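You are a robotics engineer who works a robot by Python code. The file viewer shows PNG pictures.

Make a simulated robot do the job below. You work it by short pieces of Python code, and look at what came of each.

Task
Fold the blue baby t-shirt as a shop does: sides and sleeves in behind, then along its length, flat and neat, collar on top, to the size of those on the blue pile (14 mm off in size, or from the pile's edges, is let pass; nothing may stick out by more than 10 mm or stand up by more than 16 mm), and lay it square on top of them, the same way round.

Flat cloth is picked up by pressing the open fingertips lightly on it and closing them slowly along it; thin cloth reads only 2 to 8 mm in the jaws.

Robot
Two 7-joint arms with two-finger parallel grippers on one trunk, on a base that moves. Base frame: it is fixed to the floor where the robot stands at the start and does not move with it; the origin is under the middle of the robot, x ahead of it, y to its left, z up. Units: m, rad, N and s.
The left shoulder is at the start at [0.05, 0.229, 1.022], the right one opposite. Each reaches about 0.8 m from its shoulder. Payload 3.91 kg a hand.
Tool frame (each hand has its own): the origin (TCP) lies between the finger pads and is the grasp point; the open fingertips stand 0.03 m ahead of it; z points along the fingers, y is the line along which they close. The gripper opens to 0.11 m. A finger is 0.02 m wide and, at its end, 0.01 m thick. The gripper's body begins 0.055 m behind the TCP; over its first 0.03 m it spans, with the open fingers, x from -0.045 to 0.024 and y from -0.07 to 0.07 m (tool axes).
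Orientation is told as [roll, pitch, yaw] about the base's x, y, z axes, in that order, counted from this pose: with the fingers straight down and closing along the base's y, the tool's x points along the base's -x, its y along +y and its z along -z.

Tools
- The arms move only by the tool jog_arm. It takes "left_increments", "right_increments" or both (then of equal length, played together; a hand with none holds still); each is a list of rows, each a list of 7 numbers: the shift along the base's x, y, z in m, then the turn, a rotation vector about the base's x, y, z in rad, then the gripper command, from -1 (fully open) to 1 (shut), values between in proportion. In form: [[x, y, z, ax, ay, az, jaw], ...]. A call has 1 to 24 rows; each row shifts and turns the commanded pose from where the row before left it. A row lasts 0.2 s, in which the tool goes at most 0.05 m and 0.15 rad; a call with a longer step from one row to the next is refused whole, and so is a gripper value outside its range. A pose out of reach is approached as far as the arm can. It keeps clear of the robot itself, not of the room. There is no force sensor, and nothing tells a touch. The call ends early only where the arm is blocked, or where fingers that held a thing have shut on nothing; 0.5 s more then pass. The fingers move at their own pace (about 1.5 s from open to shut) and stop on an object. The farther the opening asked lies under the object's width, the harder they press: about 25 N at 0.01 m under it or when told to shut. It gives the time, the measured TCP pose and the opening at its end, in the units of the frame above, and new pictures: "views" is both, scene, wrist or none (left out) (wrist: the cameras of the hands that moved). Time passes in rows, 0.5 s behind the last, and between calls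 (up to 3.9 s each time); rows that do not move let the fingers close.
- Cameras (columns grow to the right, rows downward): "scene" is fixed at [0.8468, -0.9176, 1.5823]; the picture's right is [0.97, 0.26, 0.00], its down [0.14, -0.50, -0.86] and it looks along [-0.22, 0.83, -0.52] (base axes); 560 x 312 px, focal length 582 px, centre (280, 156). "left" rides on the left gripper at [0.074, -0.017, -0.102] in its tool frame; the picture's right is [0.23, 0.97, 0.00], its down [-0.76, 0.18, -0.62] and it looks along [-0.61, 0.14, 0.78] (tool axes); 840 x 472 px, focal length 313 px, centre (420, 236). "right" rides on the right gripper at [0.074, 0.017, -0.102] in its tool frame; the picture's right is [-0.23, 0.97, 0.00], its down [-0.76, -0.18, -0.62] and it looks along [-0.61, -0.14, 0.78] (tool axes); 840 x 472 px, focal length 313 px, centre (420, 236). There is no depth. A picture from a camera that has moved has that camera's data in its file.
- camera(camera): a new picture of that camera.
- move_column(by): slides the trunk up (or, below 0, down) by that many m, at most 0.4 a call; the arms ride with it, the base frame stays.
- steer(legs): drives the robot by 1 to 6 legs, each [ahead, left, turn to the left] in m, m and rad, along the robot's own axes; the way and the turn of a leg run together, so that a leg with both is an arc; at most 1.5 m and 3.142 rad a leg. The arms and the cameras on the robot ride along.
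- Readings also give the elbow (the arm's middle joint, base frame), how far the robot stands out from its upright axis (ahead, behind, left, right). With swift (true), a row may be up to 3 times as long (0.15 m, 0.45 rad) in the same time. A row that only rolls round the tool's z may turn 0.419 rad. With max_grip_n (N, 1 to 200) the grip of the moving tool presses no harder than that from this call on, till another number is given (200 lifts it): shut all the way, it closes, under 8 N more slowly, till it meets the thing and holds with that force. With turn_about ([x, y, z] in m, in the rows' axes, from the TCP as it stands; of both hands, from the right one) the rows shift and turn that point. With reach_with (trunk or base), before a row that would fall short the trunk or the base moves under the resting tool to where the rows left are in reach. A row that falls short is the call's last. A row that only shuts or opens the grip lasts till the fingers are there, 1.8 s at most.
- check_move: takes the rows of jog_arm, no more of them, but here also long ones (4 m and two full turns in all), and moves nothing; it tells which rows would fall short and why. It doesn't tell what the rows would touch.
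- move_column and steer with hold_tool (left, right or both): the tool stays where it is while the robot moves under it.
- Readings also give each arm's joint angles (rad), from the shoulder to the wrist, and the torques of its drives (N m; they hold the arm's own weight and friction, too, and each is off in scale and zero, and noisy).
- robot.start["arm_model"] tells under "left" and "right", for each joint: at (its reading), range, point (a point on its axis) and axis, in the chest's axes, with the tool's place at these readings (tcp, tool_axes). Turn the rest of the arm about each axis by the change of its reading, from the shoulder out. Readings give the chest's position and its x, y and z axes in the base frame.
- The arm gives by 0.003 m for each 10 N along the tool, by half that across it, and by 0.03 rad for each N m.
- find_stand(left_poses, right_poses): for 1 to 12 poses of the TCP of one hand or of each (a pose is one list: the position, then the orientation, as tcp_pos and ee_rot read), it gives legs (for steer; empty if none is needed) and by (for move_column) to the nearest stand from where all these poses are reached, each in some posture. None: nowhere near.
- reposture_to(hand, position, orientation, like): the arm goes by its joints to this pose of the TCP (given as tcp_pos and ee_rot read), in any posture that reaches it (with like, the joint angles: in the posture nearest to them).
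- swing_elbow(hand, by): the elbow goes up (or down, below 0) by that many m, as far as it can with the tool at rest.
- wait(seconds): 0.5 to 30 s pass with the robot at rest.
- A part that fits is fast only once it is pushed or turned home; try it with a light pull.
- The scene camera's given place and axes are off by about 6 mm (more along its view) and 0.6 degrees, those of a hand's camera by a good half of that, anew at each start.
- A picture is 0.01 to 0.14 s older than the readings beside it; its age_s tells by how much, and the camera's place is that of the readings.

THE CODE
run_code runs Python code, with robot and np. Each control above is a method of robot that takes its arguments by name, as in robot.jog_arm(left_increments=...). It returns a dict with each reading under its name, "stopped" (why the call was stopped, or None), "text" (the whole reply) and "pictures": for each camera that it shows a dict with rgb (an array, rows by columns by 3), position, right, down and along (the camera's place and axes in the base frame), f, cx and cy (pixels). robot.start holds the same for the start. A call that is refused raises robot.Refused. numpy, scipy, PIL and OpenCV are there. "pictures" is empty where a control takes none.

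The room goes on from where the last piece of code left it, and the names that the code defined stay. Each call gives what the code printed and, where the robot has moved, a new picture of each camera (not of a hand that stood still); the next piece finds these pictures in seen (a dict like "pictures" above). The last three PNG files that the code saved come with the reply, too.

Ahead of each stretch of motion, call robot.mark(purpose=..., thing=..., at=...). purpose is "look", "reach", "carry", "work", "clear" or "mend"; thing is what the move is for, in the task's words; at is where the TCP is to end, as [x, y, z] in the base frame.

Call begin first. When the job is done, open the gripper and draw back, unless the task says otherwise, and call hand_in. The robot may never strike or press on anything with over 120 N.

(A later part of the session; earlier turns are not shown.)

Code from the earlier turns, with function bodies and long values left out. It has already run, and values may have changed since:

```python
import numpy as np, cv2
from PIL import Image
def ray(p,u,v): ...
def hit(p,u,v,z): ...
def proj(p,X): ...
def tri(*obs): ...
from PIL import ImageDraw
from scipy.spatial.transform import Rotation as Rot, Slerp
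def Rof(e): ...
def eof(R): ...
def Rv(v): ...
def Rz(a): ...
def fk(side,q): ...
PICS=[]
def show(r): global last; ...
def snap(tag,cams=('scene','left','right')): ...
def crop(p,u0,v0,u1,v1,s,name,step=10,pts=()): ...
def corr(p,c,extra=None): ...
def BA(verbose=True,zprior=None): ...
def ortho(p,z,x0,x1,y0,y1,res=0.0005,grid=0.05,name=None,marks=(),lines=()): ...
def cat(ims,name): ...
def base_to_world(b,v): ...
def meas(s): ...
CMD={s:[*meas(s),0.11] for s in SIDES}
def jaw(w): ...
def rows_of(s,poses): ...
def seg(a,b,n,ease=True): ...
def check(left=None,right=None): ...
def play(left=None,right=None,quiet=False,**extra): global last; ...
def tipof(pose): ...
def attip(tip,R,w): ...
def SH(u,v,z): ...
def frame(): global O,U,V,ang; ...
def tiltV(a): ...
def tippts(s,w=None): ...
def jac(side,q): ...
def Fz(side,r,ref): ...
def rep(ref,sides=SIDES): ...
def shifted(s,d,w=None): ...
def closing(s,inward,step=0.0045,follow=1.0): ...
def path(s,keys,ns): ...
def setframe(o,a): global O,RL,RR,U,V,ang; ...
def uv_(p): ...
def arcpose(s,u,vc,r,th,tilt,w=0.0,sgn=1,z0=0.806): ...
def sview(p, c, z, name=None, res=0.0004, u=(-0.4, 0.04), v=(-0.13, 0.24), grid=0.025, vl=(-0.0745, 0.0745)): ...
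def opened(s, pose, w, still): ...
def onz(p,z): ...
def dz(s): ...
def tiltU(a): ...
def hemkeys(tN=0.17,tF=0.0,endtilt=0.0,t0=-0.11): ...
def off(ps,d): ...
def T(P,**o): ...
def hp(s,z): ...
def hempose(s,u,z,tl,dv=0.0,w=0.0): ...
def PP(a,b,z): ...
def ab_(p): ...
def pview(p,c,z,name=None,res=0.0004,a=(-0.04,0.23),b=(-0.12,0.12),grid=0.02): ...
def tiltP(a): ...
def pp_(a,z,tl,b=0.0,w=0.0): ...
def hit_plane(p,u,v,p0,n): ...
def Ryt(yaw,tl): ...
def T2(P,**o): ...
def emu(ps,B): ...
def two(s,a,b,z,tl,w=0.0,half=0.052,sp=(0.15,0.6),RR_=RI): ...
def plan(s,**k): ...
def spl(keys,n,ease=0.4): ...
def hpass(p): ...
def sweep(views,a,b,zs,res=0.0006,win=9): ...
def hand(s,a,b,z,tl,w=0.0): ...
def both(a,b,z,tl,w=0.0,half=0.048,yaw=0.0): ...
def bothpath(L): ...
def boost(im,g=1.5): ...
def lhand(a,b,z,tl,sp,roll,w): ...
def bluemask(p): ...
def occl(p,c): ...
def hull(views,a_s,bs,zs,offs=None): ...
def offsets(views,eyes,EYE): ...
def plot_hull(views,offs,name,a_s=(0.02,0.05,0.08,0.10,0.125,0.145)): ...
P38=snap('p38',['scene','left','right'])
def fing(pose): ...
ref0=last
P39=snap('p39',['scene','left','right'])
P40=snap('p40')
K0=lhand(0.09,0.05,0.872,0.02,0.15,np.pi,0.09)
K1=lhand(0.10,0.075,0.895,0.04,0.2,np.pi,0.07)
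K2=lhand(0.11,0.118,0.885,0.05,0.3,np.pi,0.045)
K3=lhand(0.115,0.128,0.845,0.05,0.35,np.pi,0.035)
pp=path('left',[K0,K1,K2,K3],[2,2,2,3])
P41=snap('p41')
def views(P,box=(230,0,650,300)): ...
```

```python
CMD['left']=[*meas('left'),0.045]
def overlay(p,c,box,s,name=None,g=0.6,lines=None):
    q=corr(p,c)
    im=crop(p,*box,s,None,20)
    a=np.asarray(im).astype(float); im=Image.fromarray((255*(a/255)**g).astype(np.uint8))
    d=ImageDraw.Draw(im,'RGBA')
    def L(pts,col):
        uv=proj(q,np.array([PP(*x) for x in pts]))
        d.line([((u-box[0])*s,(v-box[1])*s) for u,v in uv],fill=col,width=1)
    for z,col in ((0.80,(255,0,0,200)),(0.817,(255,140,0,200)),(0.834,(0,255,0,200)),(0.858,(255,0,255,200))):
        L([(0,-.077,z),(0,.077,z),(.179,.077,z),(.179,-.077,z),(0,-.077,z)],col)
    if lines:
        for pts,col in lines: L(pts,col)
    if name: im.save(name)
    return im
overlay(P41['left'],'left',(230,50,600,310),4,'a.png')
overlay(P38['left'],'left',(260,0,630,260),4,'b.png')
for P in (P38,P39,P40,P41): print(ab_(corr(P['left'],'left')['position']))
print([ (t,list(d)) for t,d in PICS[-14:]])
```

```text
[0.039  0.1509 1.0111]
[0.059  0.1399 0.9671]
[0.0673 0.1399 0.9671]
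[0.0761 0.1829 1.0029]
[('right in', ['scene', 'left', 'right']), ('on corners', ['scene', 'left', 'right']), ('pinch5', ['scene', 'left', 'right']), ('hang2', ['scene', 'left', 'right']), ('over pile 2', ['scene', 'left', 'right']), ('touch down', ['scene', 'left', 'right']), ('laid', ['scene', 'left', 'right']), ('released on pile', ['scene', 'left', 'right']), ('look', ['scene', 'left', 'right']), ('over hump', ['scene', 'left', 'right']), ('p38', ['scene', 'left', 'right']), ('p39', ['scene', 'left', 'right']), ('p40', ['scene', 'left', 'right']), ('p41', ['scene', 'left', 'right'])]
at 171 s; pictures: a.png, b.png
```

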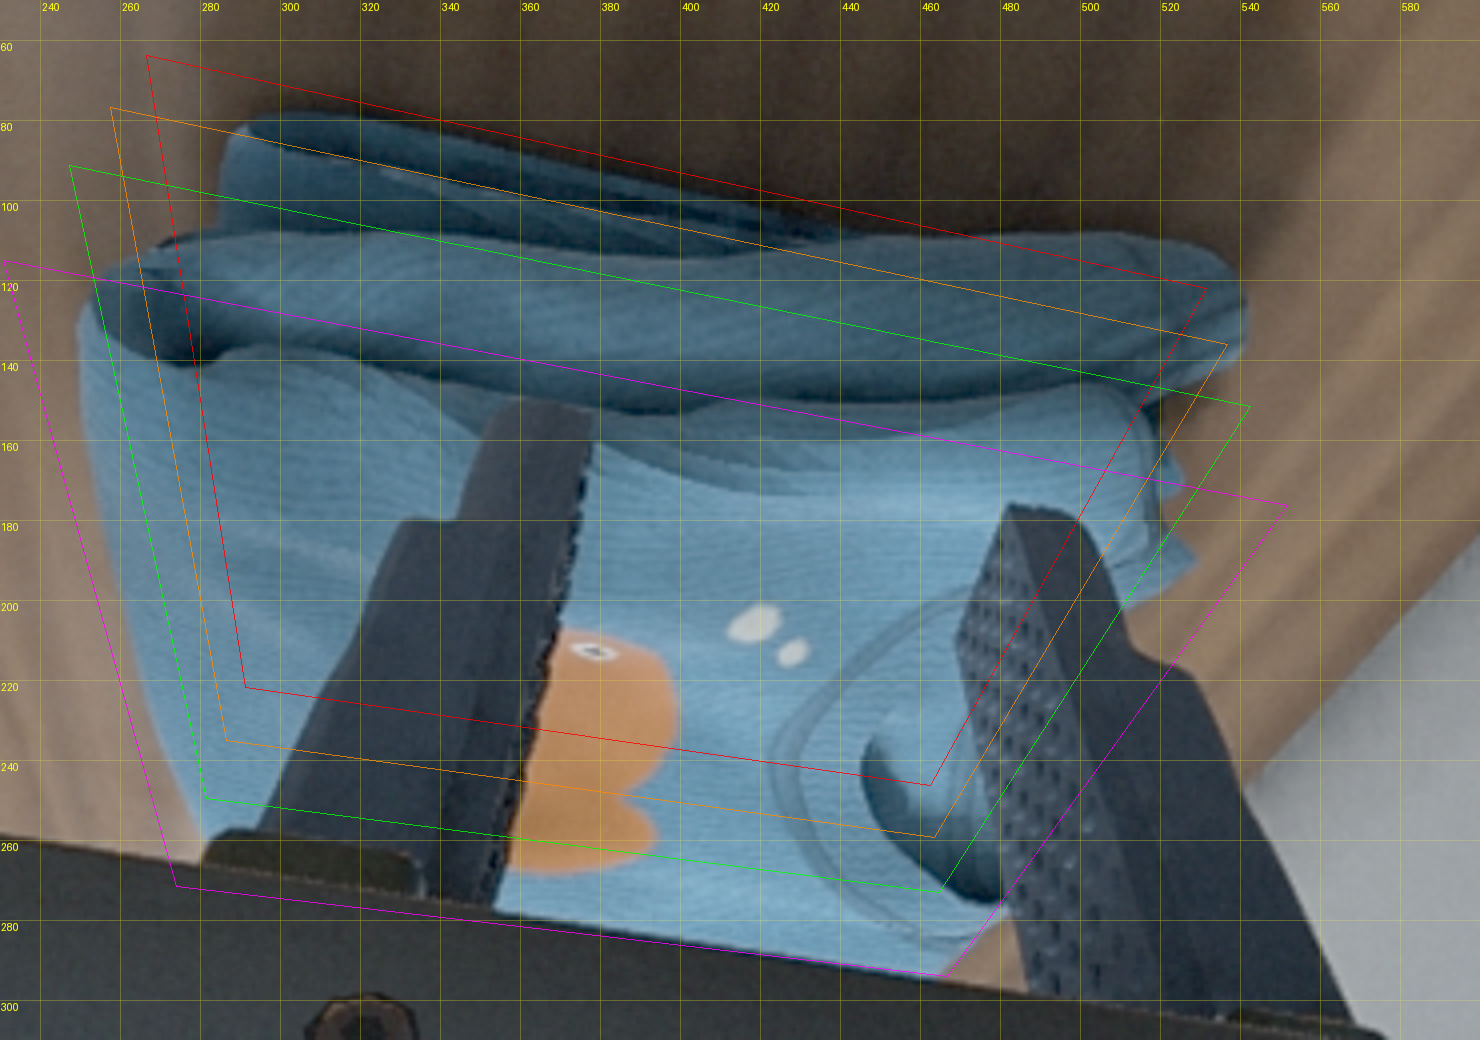

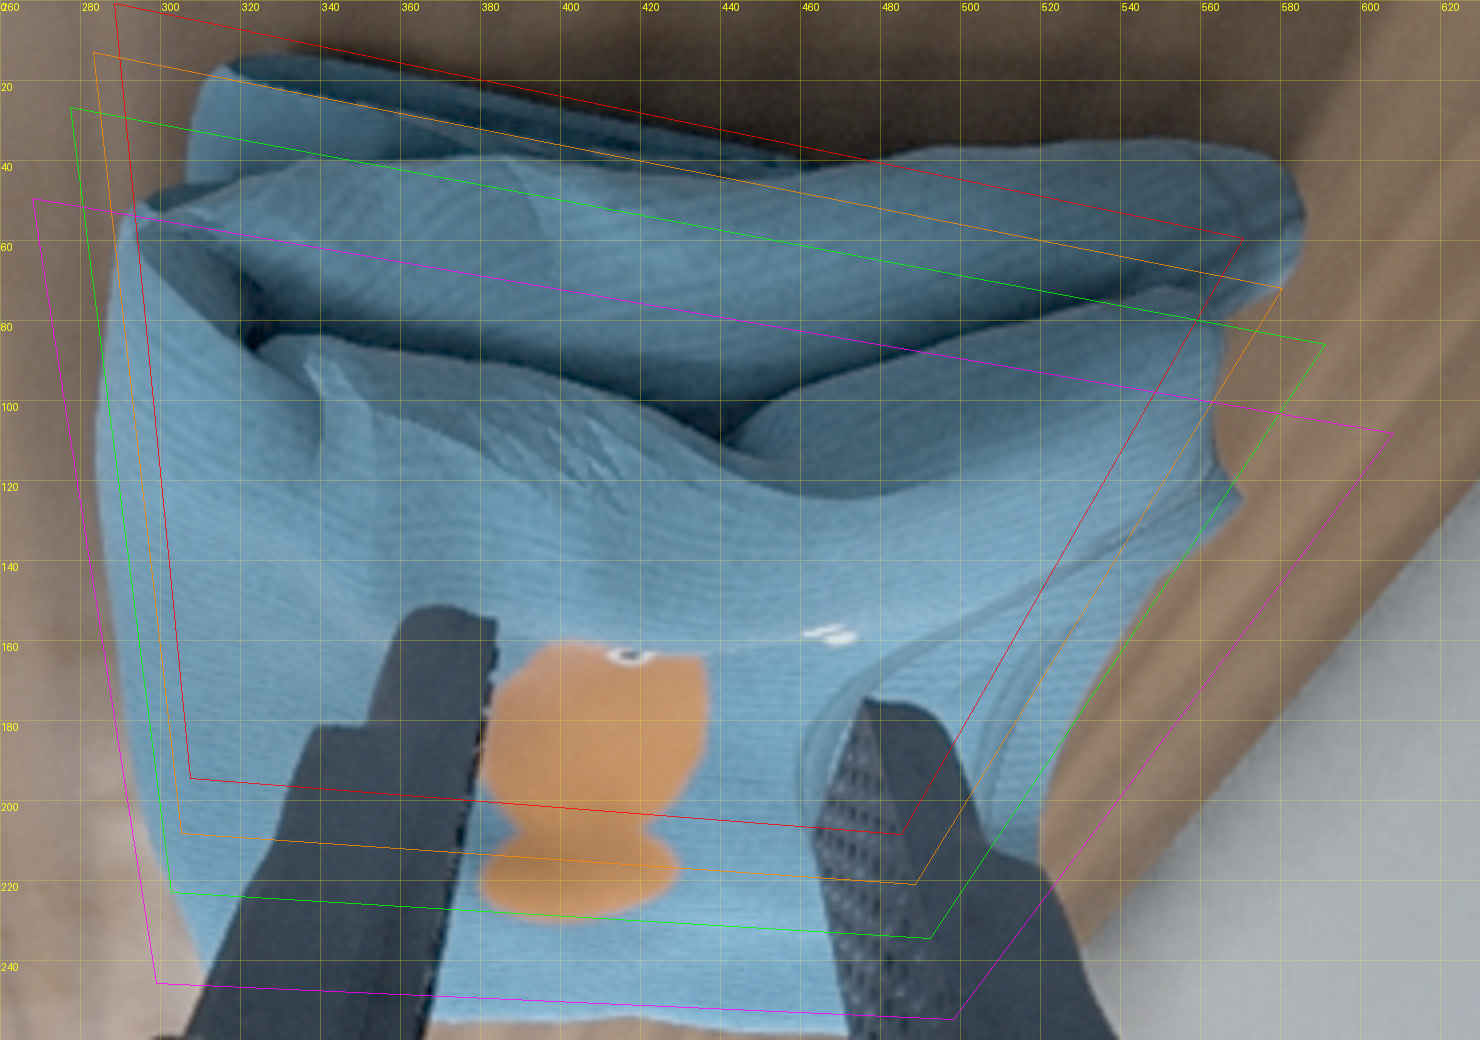

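```python
def T3(*obs):
    Xx,e=tri(*[(corr(P[c],c),u,v) for P,c,u,v in obs]);return ab_(Xx).round(4),np.round(e,4)
print('pile corner',T3((P38,'left',316,17),(P39,'left',305.5,63),(P40,'left',289,60),(P41,'left',291.5,81.5)))
print('eye L only',T3((P39,'left',413,236),(P41,'left',378.5,213)))
print('eye R+scene',T2(P41,right=(316.5,77.5),scene=(469.3,156.2)))
print('eye L+R+scene',T2(P41,right=(316.5,77.5),scene=(469.3,156.2),left=(378.5,213)))
print('b1 R+scene',T2(P41,right=(341.3,61.3),scene=(480,153.3)), T2(P41,right=(341.3,61.3),scene=(480,153.3),left=(418.3,205.8)))
print('hem corner',T3((P38,'left',586,53),(P41,'left',541.5,124)),T3((P39,'left',640,122),(P41,'left',541.5,124)))
ims=[]
for P,box in ((P38,(285,0,485,70)),(P39,(250,50,450,120)),(P41,(250,65,450,135))):
    im=crop(P['left'],*box,7,None,0); a=np.asarray(im).astype(float); ims.append(255*np.clip(a/150,0,1)**0.7)
Image.fromarray(np.vstack(ims).astype(np.uint8)).save('a.png')
```

```text
pile corner (array([0.0158, 0.0752, 0.8098]), array([0.0006, 0.0006, 0.0002, 0.0013]))
eye L only (array([0.0814, 0.0119, 0.8489]), array([0.0008, 0.0008]))
eye R+scene (array([0.0807, 0.0234, 0.8594]), array([0.001, 0.001]))
eye L+R+scene (array([0.0808, 0.023 , 0.8597]), array([0.0008, 0.0011, 0.0004]))
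b1 R+scene (array([0.1038, 0.0383, 0.8634]), array([0.0014, 0.0014])) (array([0.1045, 0.039 , 0.8628]), array([0.0011, 0.0019, 0.0009]))
hem corner (array([0.1754, 0.0877, 0.8183]), array([0.0013, 0.0013])) (array([0.1706, 0.0925, 0.8291]), array([0.0002, 0.0002]))
at 171 s; pictures: a.png
```

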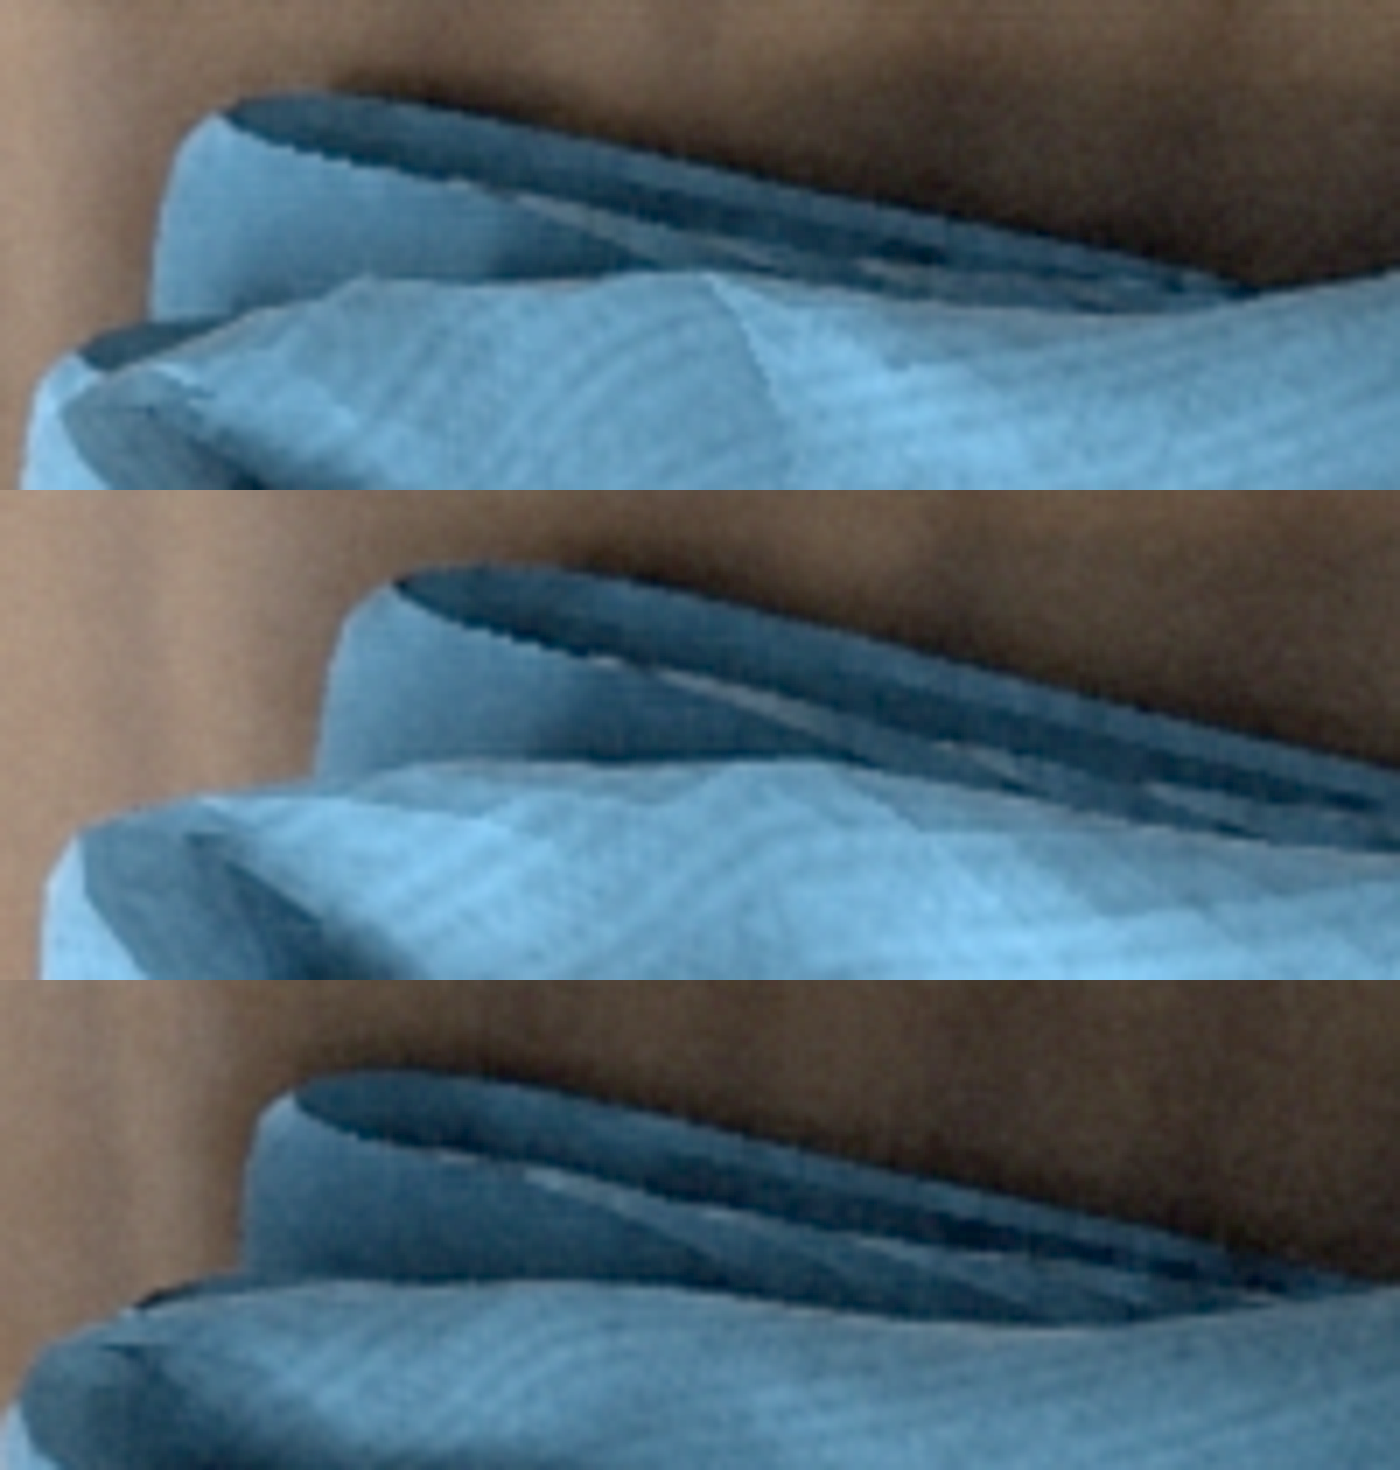

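```python
for z in (0.822,0.827,0.832):
    print(z, ab_(hit(corr(P38['left'],'left'),296,50,z)).round(4), ab_(hit(corr(P41['left'],'left'),268.5,112.5,z)).round(4))
print([(i,t) for i,(t,d) in enumerate(PICS)])
tags={t:d for t,d in PICS}
ims=[]
for t in ('on corners','p41'):
    ims.append(crop(tags[t]['scene'],420,130,525,215,7,None,10))
cat(ims,'a.png')
```

```text
0.822 [0.0054 0.0619 0.822 ] [0.0047 0.058  0.822 ]
0.827 [0.0063 0.0643 0.827 ] [0.0067 0.0614 0.827 ]
0.832 [0.0072 0.0667 0.832 ] [0.0087 0.0649 0.832 ]
[(0, 'start'), (1, 'stand1'), (2, 'mid'), (3, 'hover'), (4, 'pinch1'), (5, 'dragged'), (6, 'near up'), (7, 'stepped'), (8, 'near over'), (9, 'near open'), (10, 'near done'), (11, 'pinch2'), (12, 'far over'), (13, 'far released'), (14, 'above hem'), (15, 'on hem'), (16, 'pinch3'), (17, 'hem over'), (18, 'hem open'), (19, 'hem stroked'), (20, 'above fold'), (21, 'on fold'), (22, 'pinch4'), (23, 'hang'), (24, 'over pile'), (25, 'hang back'), (26, 'set down'), (27, 'released'), (28, 'right in'), (29, 'on corners'), (30, 'pinch5'), (31, 'hang2'), (32, 'over pile 2'), (33, 'touch down'), (34, 'laid'), (35, 'released on pile'), (36, 'look'), (37, 'over hump'), (38, 'p38'), (39, 'p39'), (40, 'p40'), (41, 'p41')]
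at 171 s; pictures: a.png
```

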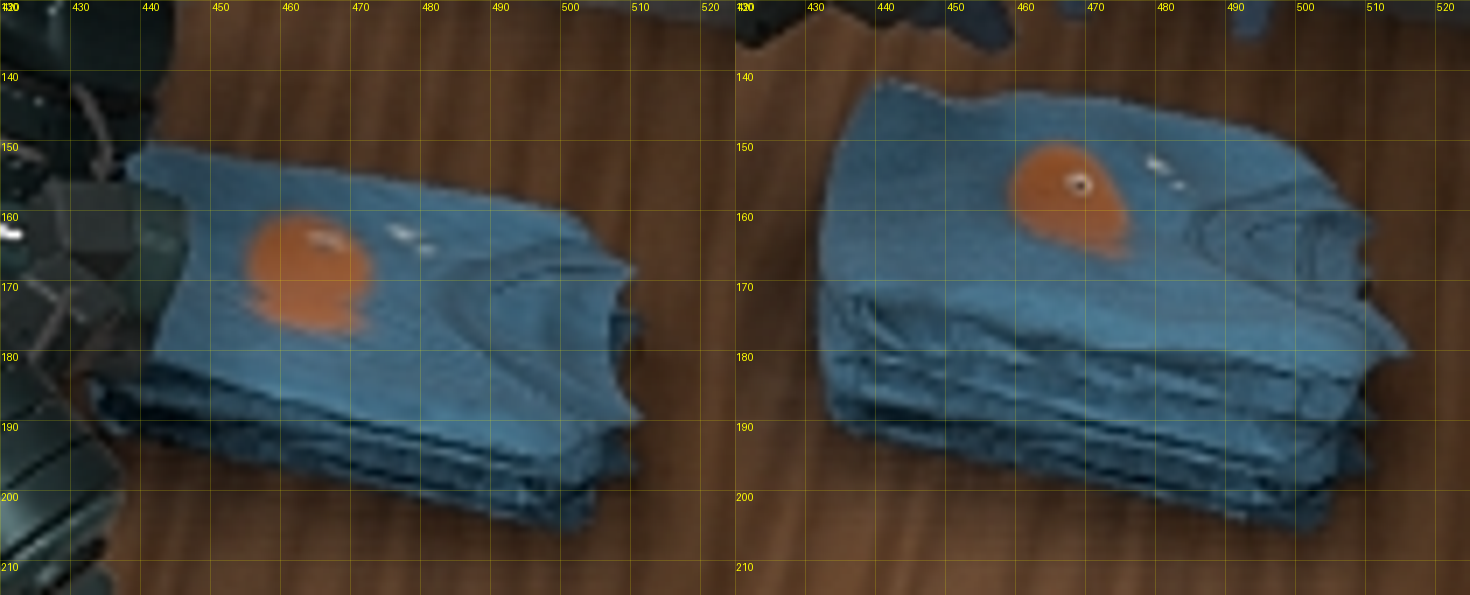

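```python
rows=[]
for i,(t,d) in enumerate(PICS[:36]):
    for c in ('left','right'):
        if c in d:
            q=corr(d[c],c); X=PP(0.09,0,0.83)
            dist=(X-q['position'])@q['along']
            if dist>0.05:
                uv=proj(q,X[None])[0]
                if 0<uv[0]<840 and 0<uv[1]<300: rows.append((i,t,c)); print(i,t,c,uv.round(),ab_(q['position']))
W=[]
for i,t,c in rows:
    im=pview(PICS[i][1][c],c,0.828,None,res=0.001); ImageDraw.Draw(im).text((60,250),f'{i} {t} {c}',fill=(255,255,255)); W.append(np.asarray(im))
while len(W)%6: W.append(W[0]*0)
Image.fromarray(np.vstack([np.hstack(W[i:i+6]) for i in range(0,len(W),6)])).save('a.png')
```

```text
1 stand1 left [449. 265.] [-0.2824 -0.1373  1.2407]
1 stand1 right [702. 293.] [-0.4404 -0.3946  1.2001]
2 mid left [202. 169.] [-0.1144 -0.1812  1.125 ]
3 hover left [ 96. 295.] [-0.0984 -0.1791  0.9505]
10 near done left [306. 266.] [ 0.0396 -0.186   1.0098]
12 far over left [245. 239.] [-0.1208 -0.1772  0.9362]
13 far released left [245. 213.] [-0.1451 -0.1751  0.9543]
14 above hem right [621. 292.] [-0.2393 -0.122   1.0334]
17 hem over right [797. 219.] [-0.2509 -0.3926  0.9834]
24 over pile left [745. 232.] [ 0.0561 -0.0713  1.0919]
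25 hang back left [ 21. 262.] [-0.1482 -0.2758  1.1239]
27 released left [230. 263.] [-0.0589 -0.1934  1.095 ]
28 right in left [230. 264.] [-0.0584 -0.1938  1.0948]
31 hang2 left [202. 229.] [-0.0955 -0.1918  1.1507]
32 over pile 2 left [840. 167.] [0.049  0.008  1.0878]
32 over pile 2 right [ 48. 169.] [ 0.0403 -0.0644  1.0979]
33 touch down left [677. 130.] [-0.0049  0.0084  1.025 ]
33 touch down right [194. 147.] [-0.0124 -0.0643  1.0355]
34 laid left [433.  70.] [-0.0753  0.0093  0.9537]
34 laid right [412. 123.] [-0.0819 -0.0632  0.9651]
35 released on pile left [403.  67.] [-0.1202  0.0092  0.9617]
35 released on pile right [442. 132.] [-0.1277 -0.0637  0.9718]
at 171 s; pictures: a.png
```

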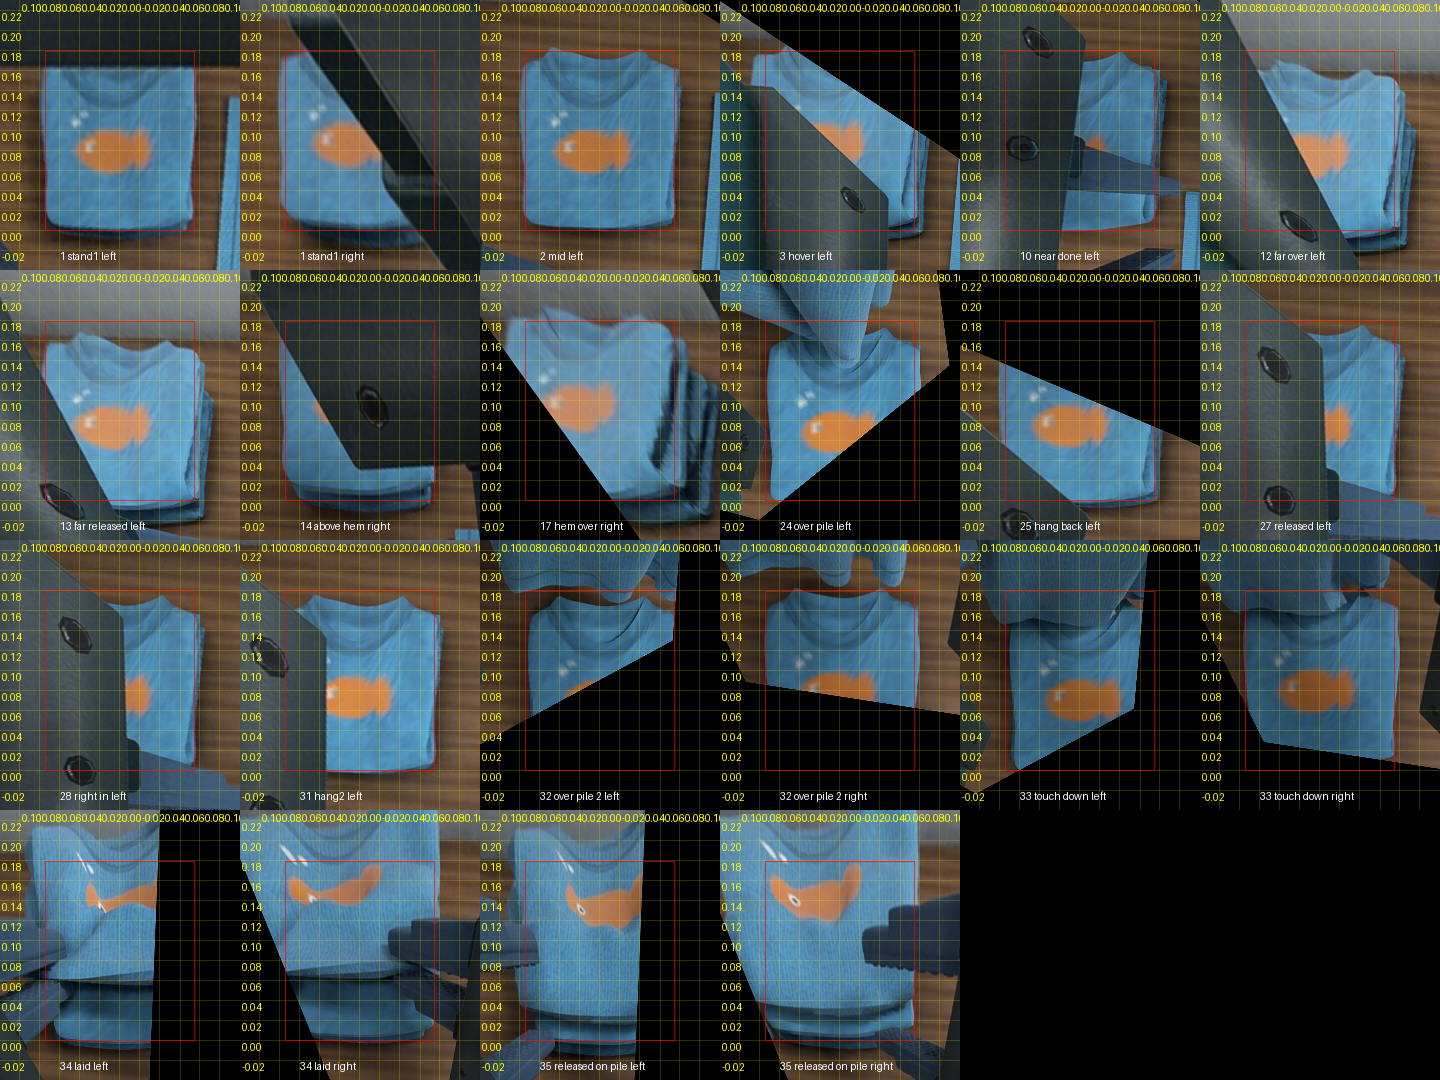

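```python
cat([pview(P41['right'],'right',0.858,None,res=0.0004),pview(PICS[36][1]['left'],'left',0.85,None,res=0.0004)],'a.png')
# several scene frames averaged for a cleaner view
fr=[robot.camera(camera='scene')['pictures']['scene'] for _ in range(6)]
Sc=dict(fr[0]); Sc['rgb']=np.mean([f['rgb'] for f in fr],0).astype(np.uint8)
overlay(Sc,'scene',(425,135,525,212),14,'b.png',g=0.7)
```

```text
at 171 s; pictures: a.png, b.png
```

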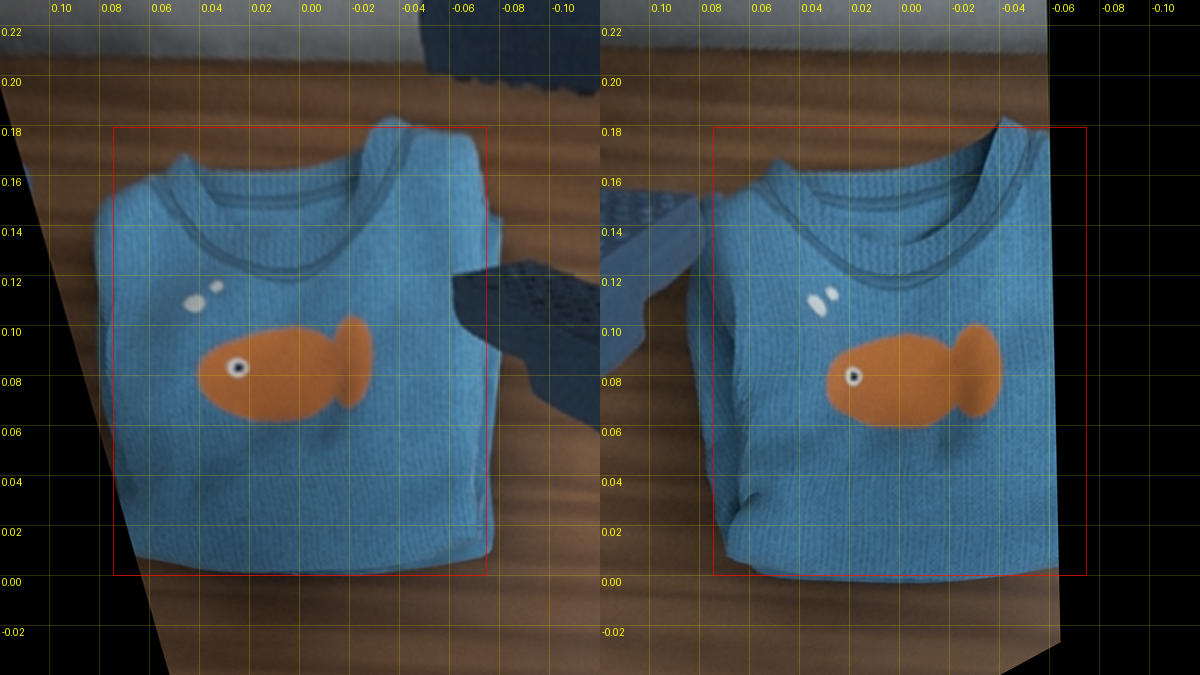

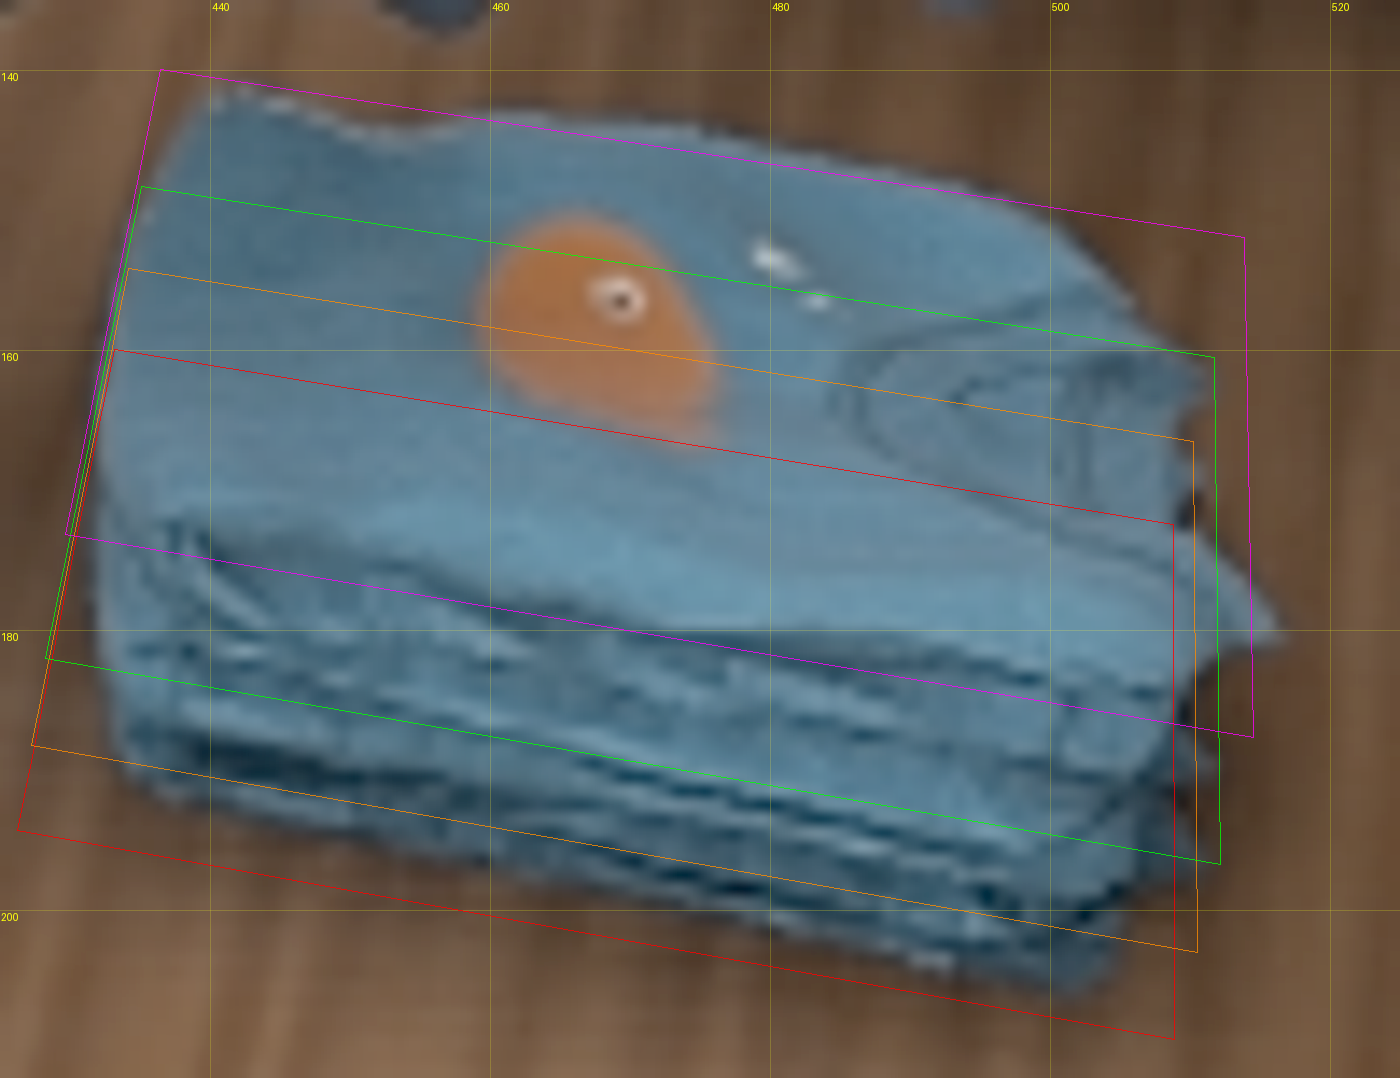

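```python
def ok(left=None,right=None,verbose=False):
    kw={s+'_increments':rows_of(s,p) for s,p in(('left',left),('right',right)) if p is not None}
    t=robot.check_move(**kw)['text']
    if verbose or 'every row is in reach' not in t: print(t[:260])
    return 'every row is in reach' in t
for tl in (0.2,0.25,0.3,0.35,0.4):
    for sp in (0.2,0.3):
        ks=[lhand(0.125,0.116,0.875,tl,sp,np.pi,0.02),lhand(0.132,0.116,0.815,tl,sp,np.pi,0.02),lhand(0.132,0.076,0.834,tl,sp,np.pi,0.02)]
        print(tl,sp,ok(left=ks))
```

```text
0.2 0.2 True
left hand would fall short: row 1, 2 (row 1: the arm is stretched; short by 0.033 m and 0.122 rad; another posture of the arm reaches the last pose; with reach_with the robot looks for a place from which the rows are in reach)
0.2 0.3 False
0.25 0.2 True
left hand would fall short: row 2 (row 2: the arm is stretched; short by 0.01 m and 0.0 rad; another posture of the arm reaches the last pose; with reach_with the robot looks for a place from which the rows are in reach)
0.25 0.3 False
0.3 0.2 True
0.3 0.3 True
0.35 0.2 True
0.35 0.3 True
0.4 0.2 True
0.4 0.3 True
at 171 s; pictures: scene
```

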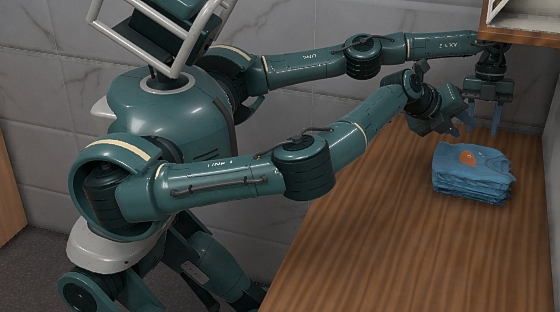

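```python
TL,SPL,WW=0.28,0.2,0.016
L=lambda a,b,z: lhand(a,b,z,TL,SPL,np.pi,WW)
pp=path('left',[L(0.125,0.113,0.875),L(0.132,0.117,0.85),L(0.132,0.117,0.822)],[3,1,2])
if ok(left=pp):
    robot.mark(purpose='reach',thing='blue baby t-shirt: its left edge',at=[float(x) for x in pp[-1][0]])
    play(left=pp); rep(ref0,['left']); print(fing([*meas('left'),WW]))
    P42=snap('p42'); overlay(P42['left'],'left',(130,90,630,340),3,'a.png')
```

```text
t 172.6 stopped None base [0.3571, -0.0106, -0.061] chest [0.3571, -0.0099, 1.0208] out [0.68, 0.3, 0.57, 0.3]
left [1.0239, 0.3998, 0.8507] [0.286, -0.188, -1.686] w 0.0164 elb [0.68, 0.3851, 1.0488]
   q [1.721, 0.696, -2.03, 0.559, -0.946, 1.25, 1.309] tau [14.99, -1.41, 2.71, -3.35, 0.15, -0.01, 0.08]
right [0.9279, 0.1775, 1.0075] [0.895, 0.396, -1.164] w 0.0283 elb [0.6922, -0.1988, 1.0962]
   q [1.82, -0.131, -1.59, 1.155, -1.911, 0.829, -0.333] tau [10.5, 2.13, 8.72, -2.34, -0.25, -0.46, 0.06]
left meas-cmd [ 0.0002 -0.0013  0.0004] [ 0.004 -0.001 -0.002]
left tip z cmd 0.8220 meas 0.8224 d [ 0.0002 -0.0013  0.0004] Fz 0.1 [14.99, -1.41, 2.71, -3.35, 0.15, -0.01, 0.08] w 0.0164
[array([0.1198, 0.1158, 0.8188]), array([0.1447, 0.1158, 0.826 ])]
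at 173 s; pictures: scene, left, a.png
```

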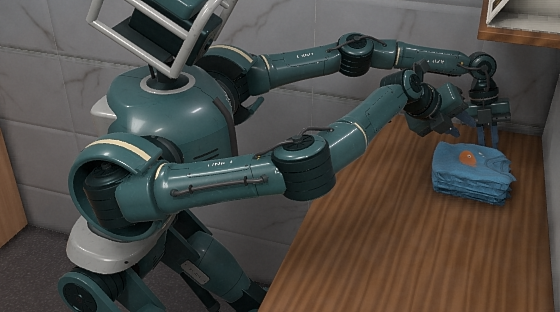

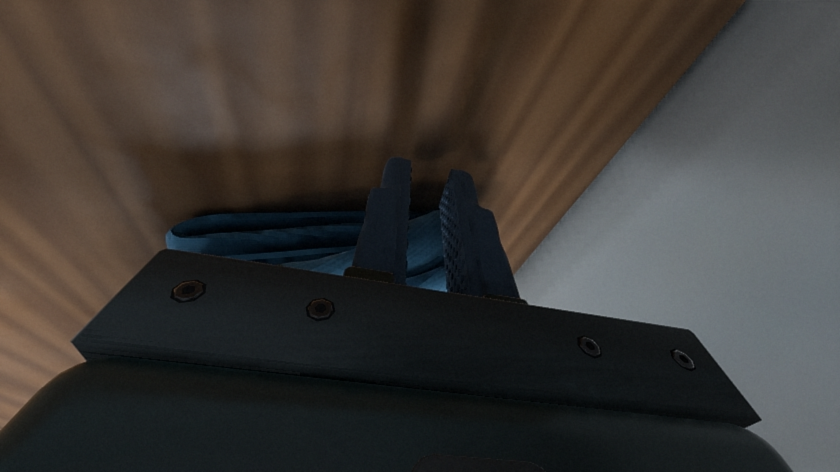

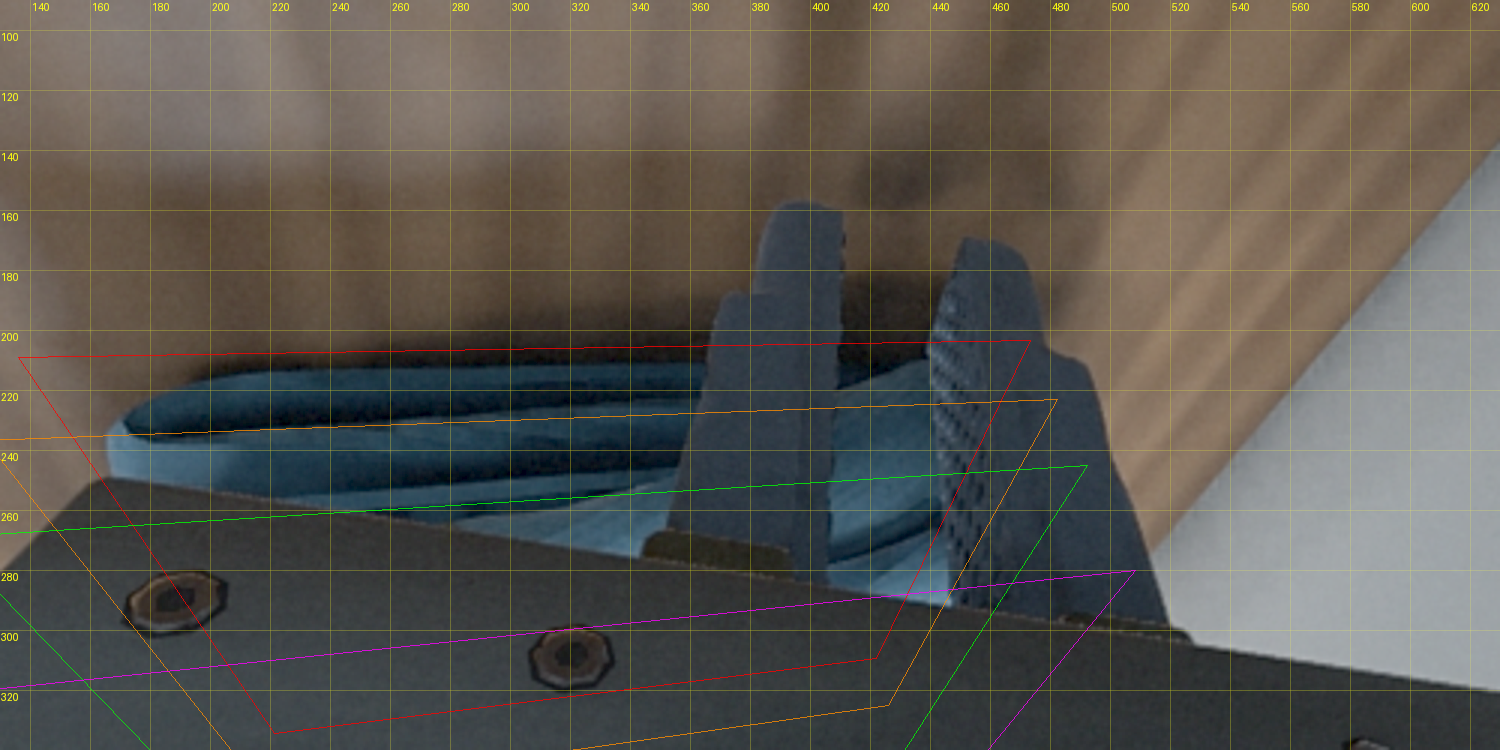

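```python
def sil_lines(P,c,pts,avals):
    q=corr(P[c],c); o=ab_(q['position']); out={}
    pts=np.array(pts,float)
    us=np.linspace(pts[0,0],pts[-1,0],200); vs=np.interp(us,pts[:,0],pts[:,1])
    H=np.array([ab_(hit(q,u,v,0.828)) for u,v in zip(us,vs)])
    for a in avals:
        if H[:,0].min()<=a<=H[:,0].max():
            b=np.interp(a,H[:,0],H[:,1]); sl=(o[1]-b)/(o[2]-0.828)
            out[a]=(b,sl)
    return out
av=(0.03,0.06,0.08,0.10,0.115,0.13,0.14,0.15,0.16)
S42=sil_lines(P42,'left',[(280,263),(310,260),(340,254),(352,249),(408,222),(438,210)],av)
S41=sil_lines(P41,'left',[(275,109),(300,108),(330,107.5),(370,112),(400,114.5),(420,113.5),(445,109.5),(480,109),(505,108),(528,111),(538,117)],av)
S38=sil_lines(P38,'left',[(310,46),(335,40),(385,39),(420,44),(445,45),(465,42),(495,37),(550,34.5),(575,38),(582,44)],av)
for a in av:
    print(a,*[ (n,'b@.828 %.4f slope %.2f'%S[a]) for n,S in (('38',S38),('41',S41),('42',S42)) if a in S])
im=crop(P42['left'],280,190,480,300,7,None,10); a=np.asarray(im).astype(float); Image.fromarray((255*np.clip(a/170,0,1)**0.6).astype(np.uint8)).save('a.png')
```

```text
0.03 ('38', 'b@.828 0.0740 slope 0.42') ('41', 'b@.828 0.0704 slope 0.64')
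0.06 ('38', 'b@.828 0.0788 slope 0.39') ('41', 'b@.828 0.0754 slope 0.61')
0.08 ('38', 'b@.828 0.0806 slope 0.38') ('41', 'b@.828 0.0779 slope 0.60') ('42', 'b@.828 0.0661 slope 1.44')
0.1 ('38', 'b@.828 0.0864 slope 0.35') ('41', 'b@.828 0.0833 slope 0.57') ('42', 'b@.828 0.0742 slope 1.36')
0.115 ('38', 'b@.828 0.0910 slope 0.33') ('41', 'b@.828 0.0888 slope 0.54') ('42', 'b@.828 0.0855 slope 1.25')
0.13 ('38', 'b@.828 0.0943 slope 0.31') ('41', 'b@.828 0.0924 slope 0.52') ('42', 'b@.828 0.0962 slope 1.14')
0.14 ('38', 'b@.828 0.0966 slope 0.30') ('41', 'b@.828 0.0952 slope 0.50')
0.15 ('38', 'b@.828 0.0973 slope 0.29') ('41', 'b@.828 0.0970 slope 0.49')
0.16 ('38', 'b@.828 0.0962 slope 0.30') ('41', 'b@.828 0.0975 slope 0.49')
at 173 s; pictures: a.png
```

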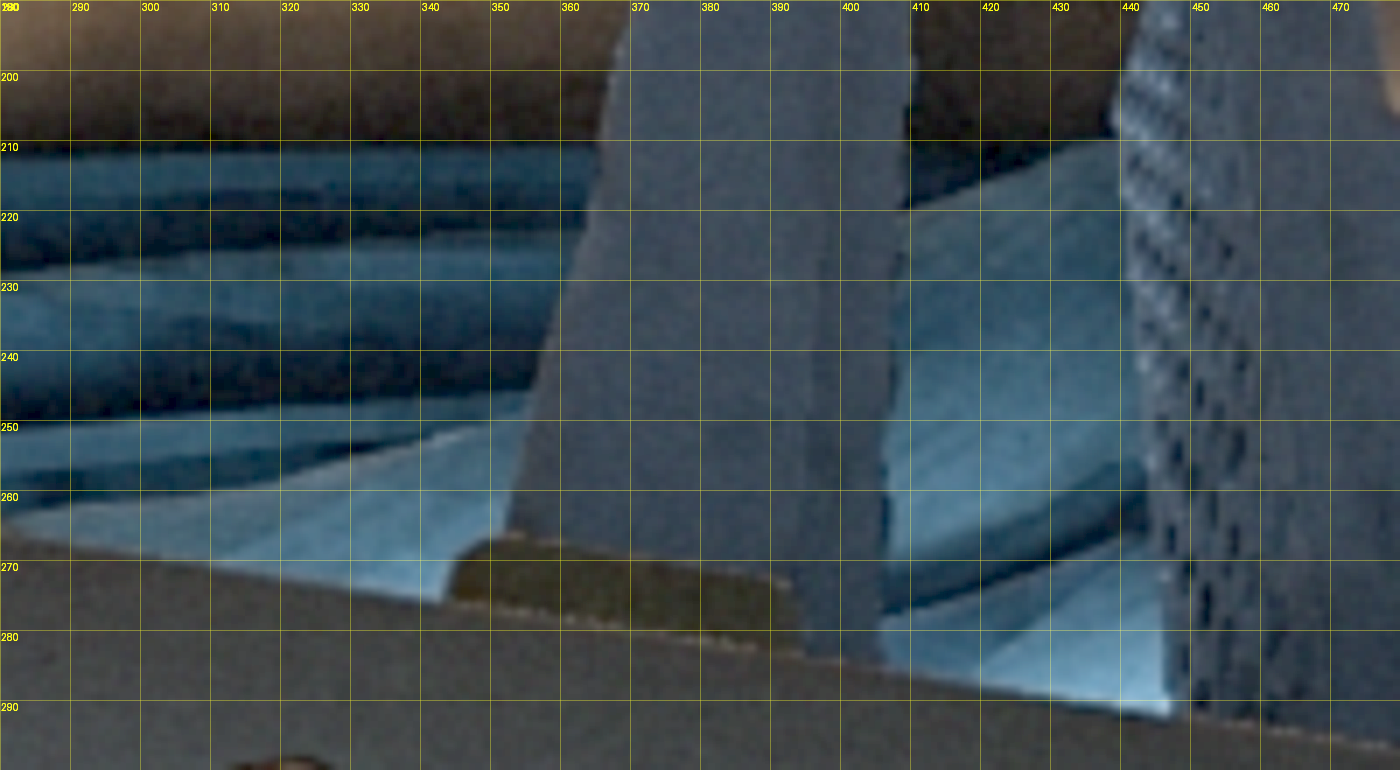

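```python
pp=path('left',[L(0.132,0.107,0.8125),L(0.132,0.099,0.8125),L(0.132,0.089,0.823),L(0.132,0.079,0.831)],[2,1,2,3])
if ok(left=pp):
    robot.mark(purpose='work',thing='blue baby t-shirt: nudge it square on the pile',at=[float(x) for x in pp[-1][0]])
    play(left=pp); rep(ref0,['left']); print(fing([*meas('left'),WW]))
    P43=snap('p43'); overlay(P43['left'],'left',(130,90,630,340),3,'a.png')
    cat([pview(P41['right'],'right',0.858),pview(P43['right'],'right',0.858)],'b.png')
    cat([crop(P41['scene'],420,130,525,215,7,None,10),crop(P43['scene'],420,130,525,215,7,None,10)],'c.png')
```

```text
t 174.5 stopped None base [0.3571, -0.0106, -0.061] chest [0.3571, -0.0099, 1.0208] out [0.68, 0.3, 0.54, 0.3]
left [1.0214, 0.3622, 0.8594] [0.283, -0.186, -1.684] w 0.0164 elb [0.6731, 0.392, 1.0639]
   q [1.784, 0.721, -2.053, 0.747, -0.993, 1.201, 1.461] tau [15.53, -1.29, 3.37, -2.86, 0.16, -0.05, 0.14]
right [0.928, 0.1775, 1.0074] [0.895, 0.396, -1.164] w 0.0283 elb [0.6922, -0.1988, 1.0962]
   q [1.82, -0.131, -1.59, 1.155, -1.911, 0.829, -0.333] tau [10.36, 2.27, 8.97, -2.57, -0.22, -0.41, 0.05]
left meas-cmd [-0.0002 -0.001   0.0001] [ 0.006  0.002 -0.   ]
left tip z cmd 0.8310 meas 0.8311 d [-0.0002 -0.001   0.0001] Fz -0.7 [15.53, -1.29, 3.37, -2.86, 0.16, -0.05, 0.14] w 0.0164
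[array([0.1193, 0.0782, 0.8275]), array([0.1443, 0.0782, 0.8347])]
at 175 s; pictures: scene, left, a.png, b.png, c.png
```

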